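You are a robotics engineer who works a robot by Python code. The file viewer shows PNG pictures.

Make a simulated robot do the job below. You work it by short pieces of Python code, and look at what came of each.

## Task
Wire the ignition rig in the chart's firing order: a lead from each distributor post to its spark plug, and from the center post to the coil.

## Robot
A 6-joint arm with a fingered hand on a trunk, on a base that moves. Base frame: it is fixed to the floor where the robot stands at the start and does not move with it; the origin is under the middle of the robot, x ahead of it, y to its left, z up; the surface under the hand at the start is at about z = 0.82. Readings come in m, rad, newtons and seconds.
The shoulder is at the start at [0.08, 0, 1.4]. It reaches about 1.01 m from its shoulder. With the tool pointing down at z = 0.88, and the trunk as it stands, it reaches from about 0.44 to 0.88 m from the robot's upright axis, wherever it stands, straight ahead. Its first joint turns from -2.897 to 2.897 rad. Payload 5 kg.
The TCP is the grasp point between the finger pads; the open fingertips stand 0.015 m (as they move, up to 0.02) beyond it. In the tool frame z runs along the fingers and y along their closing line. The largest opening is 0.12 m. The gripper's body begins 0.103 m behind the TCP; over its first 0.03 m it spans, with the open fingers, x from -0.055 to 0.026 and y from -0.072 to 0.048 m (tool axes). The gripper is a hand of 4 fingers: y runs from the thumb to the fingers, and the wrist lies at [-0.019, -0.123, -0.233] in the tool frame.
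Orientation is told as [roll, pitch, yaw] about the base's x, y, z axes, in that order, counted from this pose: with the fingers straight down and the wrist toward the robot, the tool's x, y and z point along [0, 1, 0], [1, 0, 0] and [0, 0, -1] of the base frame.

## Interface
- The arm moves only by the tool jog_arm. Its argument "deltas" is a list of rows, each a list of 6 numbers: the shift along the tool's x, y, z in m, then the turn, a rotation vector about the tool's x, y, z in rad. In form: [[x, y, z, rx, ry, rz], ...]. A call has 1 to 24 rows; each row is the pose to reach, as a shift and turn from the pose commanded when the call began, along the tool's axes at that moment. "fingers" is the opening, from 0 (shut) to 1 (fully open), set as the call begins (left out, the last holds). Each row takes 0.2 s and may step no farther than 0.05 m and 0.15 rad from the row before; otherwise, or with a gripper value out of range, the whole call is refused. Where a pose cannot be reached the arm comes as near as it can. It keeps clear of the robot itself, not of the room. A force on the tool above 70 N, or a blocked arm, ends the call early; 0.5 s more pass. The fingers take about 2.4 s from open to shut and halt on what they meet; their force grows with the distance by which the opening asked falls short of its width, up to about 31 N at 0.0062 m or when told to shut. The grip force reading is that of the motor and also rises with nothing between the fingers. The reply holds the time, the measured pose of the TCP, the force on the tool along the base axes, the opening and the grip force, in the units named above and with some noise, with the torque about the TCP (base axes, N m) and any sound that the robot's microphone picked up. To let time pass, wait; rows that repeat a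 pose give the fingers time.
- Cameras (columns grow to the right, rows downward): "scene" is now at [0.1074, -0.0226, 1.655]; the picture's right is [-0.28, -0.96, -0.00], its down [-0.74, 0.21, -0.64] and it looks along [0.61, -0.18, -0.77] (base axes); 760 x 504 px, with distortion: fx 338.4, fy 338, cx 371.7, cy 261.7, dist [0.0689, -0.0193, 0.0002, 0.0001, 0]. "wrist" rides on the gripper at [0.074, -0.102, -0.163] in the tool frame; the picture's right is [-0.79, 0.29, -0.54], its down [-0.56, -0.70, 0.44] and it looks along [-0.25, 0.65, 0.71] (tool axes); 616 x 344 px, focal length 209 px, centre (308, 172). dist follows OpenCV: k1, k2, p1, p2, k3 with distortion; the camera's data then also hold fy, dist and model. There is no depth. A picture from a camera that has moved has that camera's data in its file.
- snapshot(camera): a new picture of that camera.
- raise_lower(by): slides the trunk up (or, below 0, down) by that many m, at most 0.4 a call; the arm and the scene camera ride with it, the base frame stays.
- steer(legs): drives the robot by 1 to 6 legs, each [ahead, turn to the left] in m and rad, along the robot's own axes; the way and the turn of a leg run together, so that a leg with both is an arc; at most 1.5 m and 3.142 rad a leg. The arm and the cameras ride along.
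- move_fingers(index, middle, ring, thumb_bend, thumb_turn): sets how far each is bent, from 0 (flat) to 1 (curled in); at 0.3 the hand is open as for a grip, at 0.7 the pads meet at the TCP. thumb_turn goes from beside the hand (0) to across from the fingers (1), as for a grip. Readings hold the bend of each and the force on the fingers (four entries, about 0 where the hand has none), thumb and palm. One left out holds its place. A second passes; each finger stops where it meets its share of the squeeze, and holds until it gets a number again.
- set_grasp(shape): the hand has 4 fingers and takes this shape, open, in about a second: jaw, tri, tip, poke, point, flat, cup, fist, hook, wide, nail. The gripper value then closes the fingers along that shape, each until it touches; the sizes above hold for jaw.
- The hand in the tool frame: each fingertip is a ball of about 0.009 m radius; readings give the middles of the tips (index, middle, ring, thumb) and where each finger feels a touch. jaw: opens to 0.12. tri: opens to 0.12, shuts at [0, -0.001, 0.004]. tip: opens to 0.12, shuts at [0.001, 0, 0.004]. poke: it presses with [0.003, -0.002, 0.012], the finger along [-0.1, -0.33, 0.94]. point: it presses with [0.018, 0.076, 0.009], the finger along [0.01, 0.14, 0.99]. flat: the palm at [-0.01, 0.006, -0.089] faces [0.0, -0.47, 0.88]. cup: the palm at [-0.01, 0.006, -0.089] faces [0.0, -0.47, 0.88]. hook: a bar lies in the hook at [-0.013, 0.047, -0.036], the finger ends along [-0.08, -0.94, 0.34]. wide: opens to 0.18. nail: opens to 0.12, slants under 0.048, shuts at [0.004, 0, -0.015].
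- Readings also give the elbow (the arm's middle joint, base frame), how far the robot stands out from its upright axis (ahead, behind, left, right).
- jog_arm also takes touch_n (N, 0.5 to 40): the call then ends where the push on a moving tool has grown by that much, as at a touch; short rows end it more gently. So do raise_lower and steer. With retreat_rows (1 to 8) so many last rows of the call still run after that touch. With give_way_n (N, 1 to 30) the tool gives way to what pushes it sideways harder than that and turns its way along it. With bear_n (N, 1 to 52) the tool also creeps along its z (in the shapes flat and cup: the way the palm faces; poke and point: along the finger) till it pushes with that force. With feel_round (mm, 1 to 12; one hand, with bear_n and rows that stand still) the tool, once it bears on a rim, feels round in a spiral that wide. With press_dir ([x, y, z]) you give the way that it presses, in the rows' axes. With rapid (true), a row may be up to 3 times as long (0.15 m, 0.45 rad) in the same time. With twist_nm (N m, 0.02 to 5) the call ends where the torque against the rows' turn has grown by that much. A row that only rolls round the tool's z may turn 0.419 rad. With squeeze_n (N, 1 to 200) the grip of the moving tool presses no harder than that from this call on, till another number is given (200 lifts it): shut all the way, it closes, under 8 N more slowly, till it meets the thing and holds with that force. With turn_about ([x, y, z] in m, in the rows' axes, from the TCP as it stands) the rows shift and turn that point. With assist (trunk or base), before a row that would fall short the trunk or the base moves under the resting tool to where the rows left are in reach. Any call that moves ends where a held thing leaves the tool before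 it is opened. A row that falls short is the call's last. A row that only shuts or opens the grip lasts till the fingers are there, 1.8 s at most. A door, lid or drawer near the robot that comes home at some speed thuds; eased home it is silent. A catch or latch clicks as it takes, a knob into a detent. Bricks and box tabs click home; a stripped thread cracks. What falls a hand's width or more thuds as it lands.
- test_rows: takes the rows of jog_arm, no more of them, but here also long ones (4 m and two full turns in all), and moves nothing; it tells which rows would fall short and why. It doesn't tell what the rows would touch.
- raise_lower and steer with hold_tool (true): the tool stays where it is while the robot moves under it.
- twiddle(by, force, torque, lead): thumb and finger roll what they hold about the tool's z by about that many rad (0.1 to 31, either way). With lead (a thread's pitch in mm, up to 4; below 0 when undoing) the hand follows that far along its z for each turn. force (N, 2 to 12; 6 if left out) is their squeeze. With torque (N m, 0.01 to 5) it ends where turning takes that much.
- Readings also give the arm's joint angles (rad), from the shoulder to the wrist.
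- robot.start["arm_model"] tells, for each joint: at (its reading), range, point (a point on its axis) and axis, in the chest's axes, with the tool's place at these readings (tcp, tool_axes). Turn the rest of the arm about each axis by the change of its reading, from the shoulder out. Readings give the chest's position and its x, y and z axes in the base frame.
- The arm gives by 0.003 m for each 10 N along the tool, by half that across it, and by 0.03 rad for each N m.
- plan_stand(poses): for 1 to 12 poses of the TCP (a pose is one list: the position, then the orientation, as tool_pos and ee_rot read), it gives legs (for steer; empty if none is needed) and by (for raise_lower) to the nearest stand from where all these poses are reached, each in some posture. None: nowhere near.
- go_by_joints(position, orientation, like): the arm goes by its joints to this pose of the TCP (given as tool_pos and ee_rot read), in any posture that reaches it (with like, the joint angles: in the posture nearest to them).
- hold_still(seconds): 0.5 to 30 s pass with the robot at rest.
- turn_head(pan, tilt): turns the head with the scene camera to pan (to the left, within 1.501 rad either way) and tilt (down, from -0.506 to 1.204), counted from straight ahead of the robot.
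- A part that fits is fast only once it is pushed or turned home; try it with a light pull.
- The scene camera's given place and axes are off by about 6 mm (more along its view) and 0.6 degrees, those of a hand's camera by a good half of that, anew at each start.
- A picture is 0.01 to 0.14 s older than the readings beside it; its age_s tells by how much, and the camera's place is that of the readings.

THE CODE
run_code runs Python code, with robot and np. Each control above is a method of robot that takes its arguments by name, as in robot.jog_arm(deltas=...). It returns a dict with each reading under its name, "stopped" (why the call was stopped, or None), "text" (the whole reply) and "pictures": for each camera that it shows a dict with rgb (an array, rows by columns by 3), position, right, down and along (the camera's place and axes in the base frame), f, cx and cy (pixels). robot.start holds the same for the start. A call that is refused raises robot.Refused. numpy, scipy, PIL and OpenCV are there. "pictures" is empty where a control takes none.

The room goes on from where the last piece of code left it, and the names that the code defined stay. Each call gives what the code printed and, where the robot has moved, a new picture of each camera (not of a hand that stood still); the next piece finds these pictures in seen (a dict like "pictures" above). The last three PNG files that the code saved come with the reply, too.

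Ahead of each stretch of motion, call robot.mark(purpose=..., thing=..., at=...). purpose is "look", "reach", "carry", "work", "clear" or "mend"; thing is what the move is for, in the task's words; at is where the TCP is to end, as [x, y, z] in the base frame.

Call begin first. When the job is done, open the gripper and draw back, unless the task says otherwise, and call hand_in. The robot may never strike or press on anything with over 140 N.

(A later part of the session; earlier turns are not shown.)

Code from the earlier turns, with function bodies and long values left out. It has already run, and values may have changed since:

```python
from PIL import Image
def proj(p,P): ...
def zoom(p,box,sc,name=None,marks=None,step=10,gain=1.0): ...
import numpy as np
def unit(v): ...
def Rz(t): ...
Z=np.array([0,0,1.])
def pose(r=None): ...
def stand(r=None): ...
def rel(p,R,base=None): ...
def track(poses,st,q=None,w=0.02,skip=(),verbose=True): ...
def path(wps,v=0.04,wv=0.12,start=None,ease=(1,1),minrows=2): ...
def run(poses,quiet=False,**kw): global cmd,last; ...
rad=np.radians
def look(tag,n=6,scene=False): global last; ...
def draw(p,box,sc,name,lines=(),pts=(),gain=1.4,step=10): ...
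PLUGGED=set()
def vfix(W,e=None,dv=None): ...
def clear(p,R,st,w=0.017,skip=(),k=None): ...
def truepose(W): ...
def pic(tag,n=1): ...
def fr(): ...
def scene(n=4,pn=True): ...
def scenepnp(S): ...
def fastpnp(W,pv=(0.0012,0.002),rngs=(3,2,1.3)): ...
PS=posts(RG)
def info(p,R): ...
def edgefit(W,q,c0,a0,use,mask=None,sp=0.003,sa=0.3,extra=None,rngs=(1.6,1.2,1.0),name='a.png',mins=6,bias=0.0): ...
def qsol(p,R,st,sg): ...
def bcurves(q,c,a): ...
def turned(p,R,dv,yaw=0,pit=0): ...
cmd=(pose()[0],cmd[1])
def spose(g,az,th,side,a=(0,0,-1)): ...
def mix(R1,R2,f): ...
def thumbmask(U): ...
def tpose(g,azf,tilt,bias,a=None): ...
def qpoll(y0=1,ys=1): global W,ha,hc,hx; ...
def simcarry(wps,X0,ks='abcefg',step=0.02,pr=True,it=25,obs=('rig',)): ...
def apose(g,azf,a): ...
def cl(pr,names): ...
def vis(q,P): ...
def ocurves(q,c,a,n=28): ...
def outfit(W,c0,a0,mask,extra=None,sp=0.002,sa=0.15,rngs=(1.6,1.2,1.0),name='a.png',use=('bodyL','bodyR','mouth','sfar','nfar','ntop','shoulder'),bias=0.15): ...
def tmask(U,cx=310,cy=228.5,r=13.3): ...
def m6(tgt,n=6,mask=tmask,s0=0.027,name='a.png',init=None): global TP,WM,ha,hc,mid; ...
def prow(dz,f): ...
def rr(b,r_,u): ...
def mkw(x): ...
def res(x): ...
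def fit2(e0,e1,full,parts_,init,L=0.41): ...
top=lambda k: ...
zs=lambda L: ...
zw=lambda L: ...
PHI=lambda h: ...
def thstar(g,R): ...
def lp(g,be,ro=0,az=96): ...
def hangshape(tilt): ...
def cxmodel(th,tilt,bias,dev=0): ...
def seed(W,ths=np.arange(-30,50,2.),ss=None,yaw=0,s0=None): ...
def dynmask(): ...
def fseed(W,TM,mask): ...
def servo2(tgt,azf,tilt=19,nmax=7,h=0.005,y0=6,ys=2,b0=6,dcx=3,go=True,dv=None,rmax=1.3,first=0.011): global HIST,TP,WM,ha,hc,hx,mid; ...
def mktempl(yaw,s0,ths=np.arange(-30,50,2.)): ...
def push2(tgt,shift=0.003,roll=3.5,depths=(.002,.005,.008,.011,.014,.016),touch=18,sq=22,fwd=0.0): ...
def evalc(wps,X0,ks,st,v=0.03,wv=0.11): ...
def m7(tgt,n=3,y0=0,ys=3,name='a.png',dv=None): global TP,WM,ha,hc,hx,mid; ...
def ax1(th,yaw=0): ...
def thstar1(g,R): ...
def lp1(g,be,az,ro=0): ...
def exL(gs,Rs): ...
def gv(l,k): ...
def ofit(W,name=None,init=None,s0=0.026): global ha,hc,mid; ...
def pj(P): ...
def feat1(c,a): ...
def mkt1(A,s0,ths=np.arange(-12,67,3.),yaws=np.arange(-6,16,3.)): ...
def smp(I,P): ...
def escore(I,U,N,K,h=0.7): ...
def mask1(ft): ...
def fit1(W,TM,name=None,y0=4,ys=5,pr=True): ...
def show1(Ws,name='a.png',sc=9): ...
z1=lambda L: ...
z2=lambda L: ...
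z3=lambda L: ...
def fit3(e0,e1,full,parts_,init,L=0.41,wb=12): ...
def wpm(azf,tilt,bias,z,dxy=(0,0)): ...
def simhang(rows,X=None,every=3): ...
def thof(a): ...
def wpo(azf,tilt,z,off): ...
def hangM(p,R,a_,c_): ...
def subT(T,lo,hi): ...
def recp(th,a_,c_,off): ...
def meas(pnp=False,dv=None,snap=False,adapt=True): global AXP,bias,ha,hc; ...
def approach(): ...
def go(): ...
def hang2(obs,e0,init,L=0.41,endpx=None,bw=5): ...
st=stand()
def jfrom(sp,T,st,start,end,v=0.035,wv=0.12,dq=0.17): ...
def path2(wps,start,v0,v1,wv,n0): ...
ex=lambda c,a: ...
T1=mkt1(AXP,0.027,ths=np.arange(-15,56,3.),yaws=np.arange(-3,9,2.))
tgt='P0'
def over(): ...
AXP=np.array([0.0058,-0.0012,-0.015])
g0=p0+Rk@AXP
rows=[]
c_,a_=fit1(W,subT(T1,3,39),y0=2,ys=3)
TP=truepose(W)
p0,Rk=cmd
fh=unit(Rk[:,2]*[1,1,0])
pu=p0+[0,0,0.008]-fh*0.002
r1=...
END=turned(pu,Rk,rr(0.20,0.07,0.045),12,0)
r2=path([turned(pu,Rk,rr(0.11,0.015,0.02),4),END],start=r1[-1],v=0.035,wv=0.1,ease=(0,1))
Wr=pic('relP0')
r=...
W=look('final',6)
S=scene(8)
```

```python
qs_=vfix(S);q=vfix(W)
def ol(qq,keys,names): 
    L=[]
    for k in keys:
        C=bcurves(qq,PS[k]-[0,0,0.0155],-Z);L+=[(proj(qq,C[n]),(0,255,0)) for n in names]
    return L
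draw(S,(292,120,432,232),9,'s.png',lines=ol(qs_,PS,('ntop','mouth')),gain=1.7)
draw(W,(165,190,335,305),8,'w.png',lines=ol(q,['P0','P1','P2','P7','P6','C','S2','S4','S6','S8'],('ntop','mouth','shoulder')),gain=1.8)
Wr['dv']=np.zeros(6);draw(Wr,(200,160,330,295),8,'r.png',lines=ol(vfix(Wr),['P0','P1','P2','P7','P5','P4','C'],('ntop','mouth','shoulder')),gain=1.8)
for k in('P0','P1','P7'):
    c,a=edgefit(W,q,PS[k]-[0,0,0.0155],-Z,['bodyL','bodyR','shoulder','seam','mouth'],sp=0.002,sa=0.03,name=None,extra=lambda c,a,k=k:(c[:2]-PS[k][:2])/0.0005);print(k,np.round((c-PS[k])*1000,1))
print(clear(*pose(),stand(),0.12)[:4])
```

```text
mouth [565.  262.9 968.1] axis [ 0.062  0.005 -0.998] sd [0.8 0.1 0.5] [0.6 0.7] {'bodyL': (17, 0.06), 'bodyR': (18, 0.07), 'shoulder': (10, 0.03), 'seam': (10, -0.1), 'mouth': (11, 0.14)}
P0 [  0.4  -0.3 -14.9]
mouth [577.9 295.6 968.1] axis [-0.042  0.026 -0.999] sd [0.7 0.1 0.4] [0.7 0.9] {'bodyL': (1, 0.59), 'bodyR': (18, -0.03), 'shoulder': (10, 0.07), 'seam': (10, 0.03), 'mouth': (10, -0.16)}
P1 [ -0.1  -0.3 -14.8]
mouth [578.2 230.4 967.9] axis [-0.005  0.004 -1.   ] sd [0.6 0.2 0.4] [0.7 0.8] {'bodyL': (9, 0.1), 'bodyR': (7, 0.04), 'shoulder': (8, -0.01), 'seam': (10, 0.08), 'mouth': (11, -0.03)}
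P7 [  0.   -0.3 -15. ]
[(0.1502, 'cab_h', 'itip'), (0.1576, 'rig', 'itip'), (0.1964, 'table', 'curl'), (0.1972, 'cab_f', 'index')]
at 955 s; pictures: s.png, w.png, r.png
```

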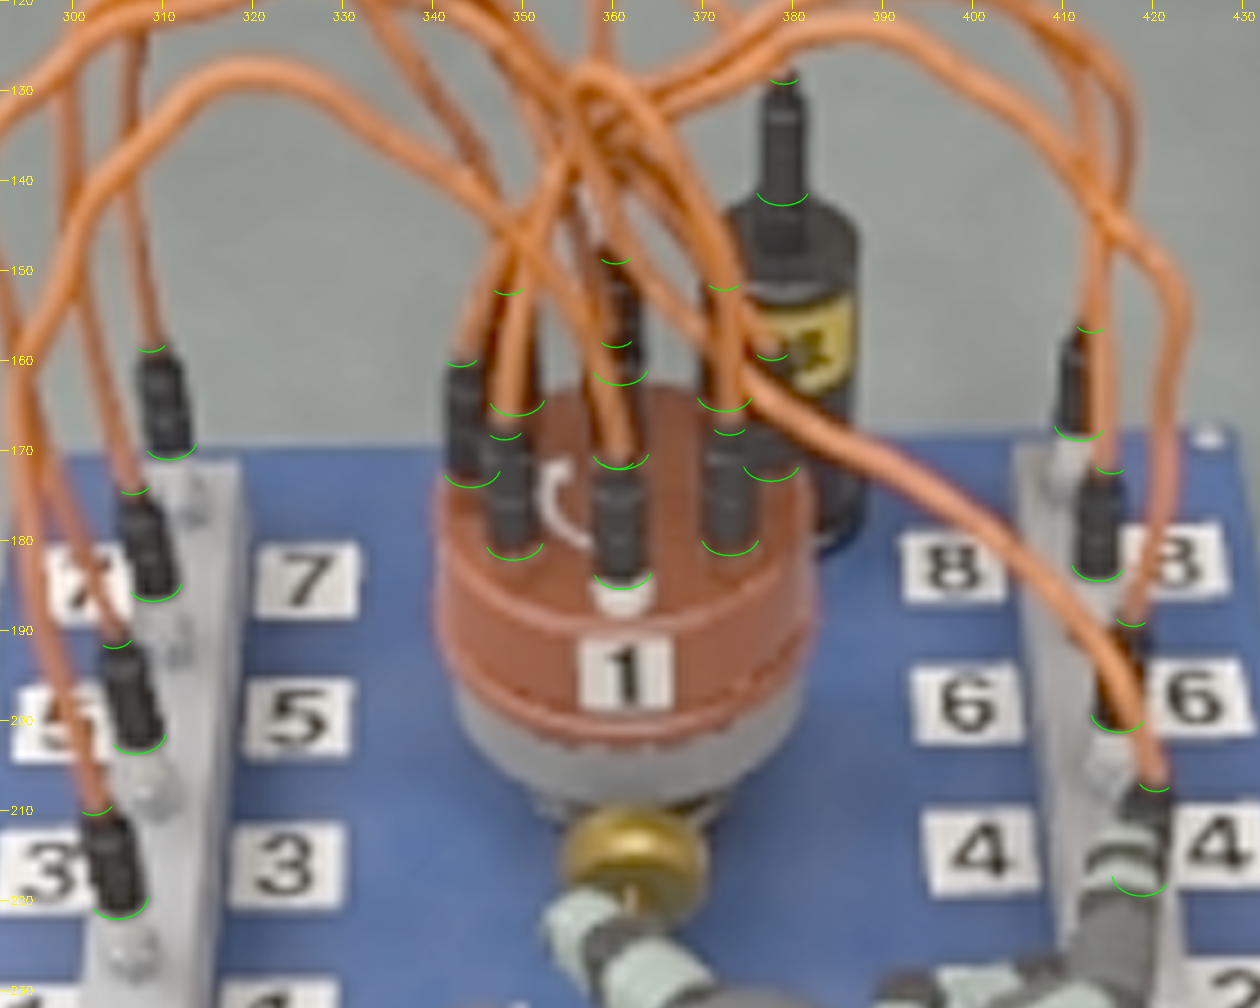

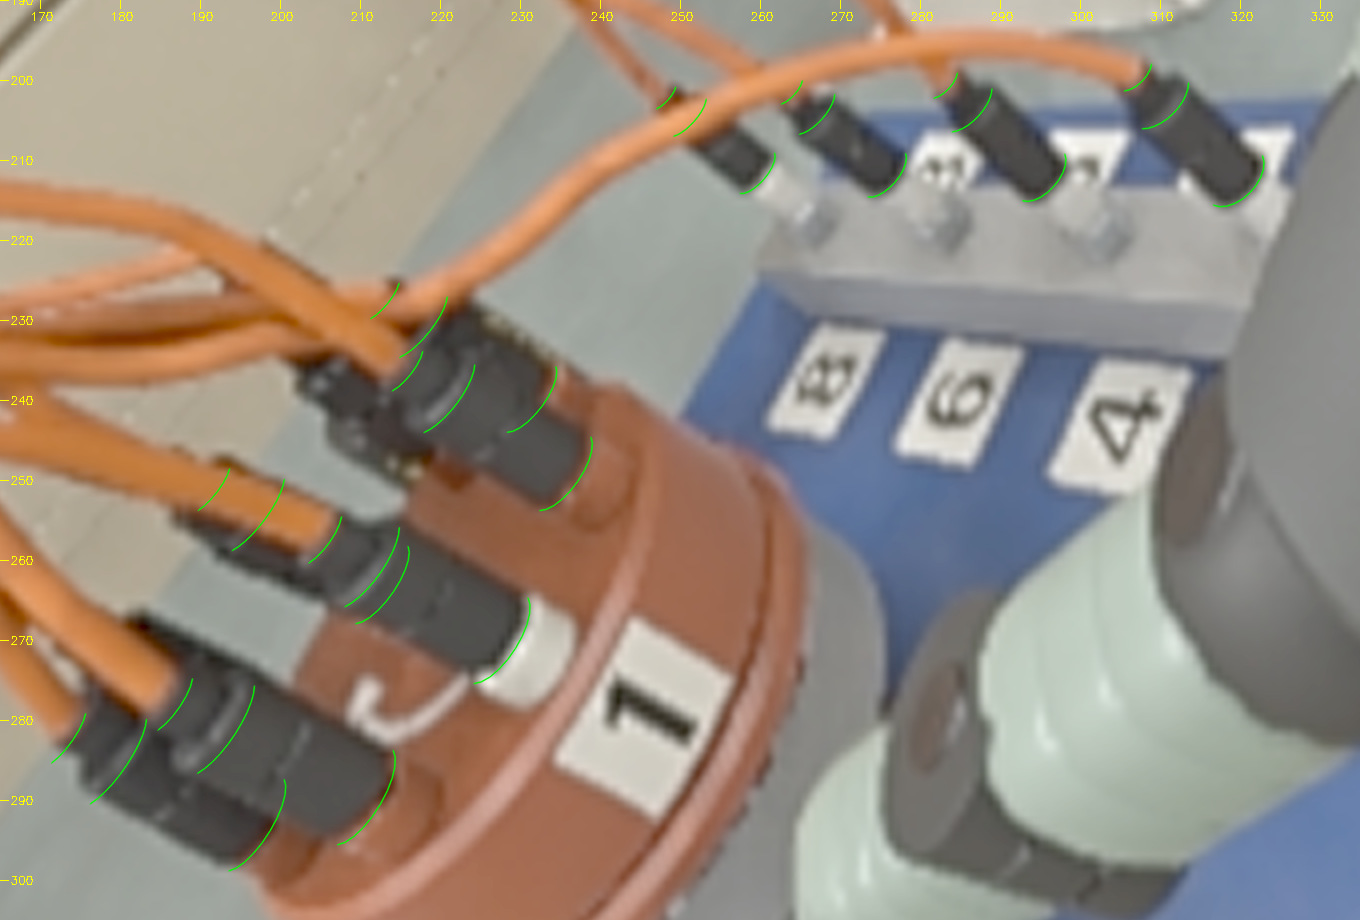

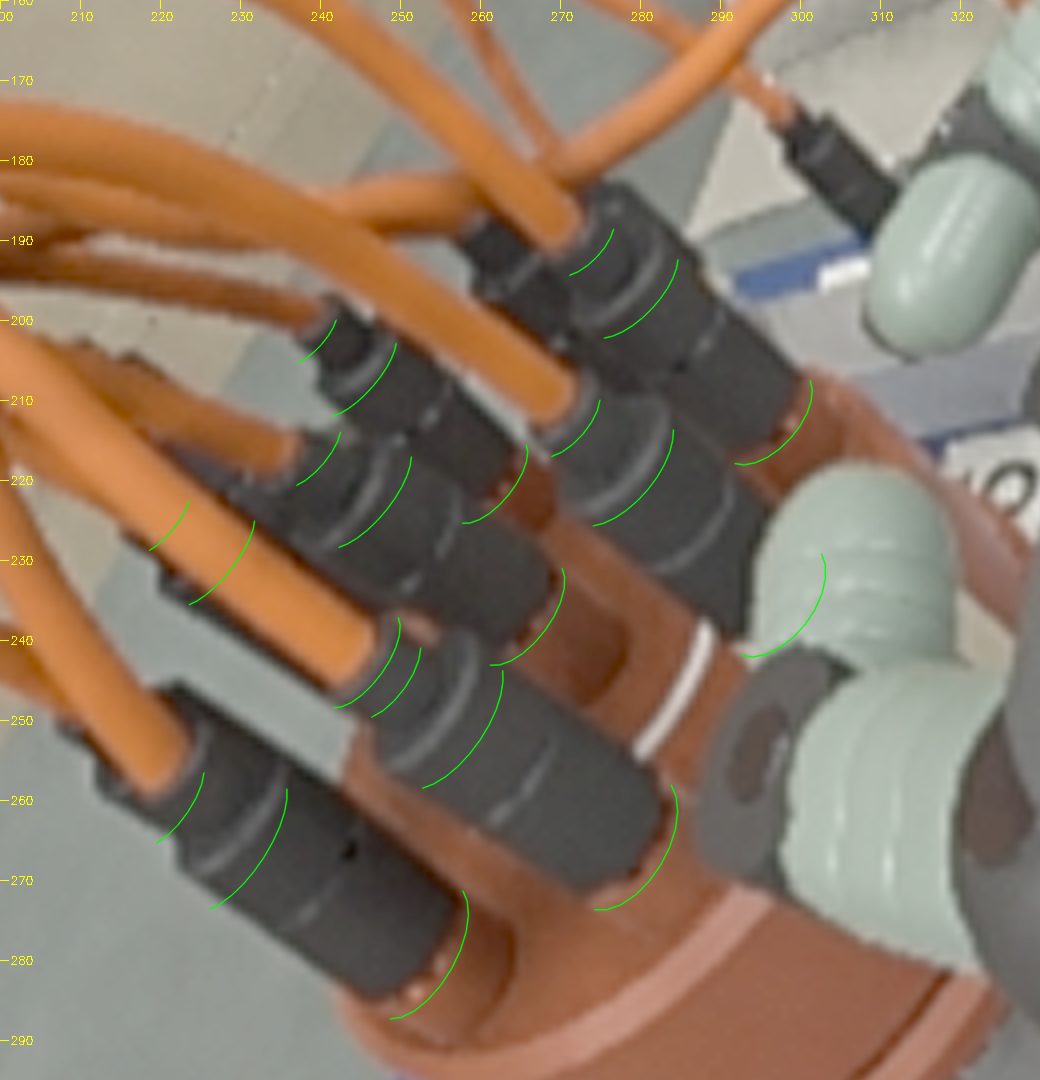

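Request:
hand_in()

```text
Handed in.
```

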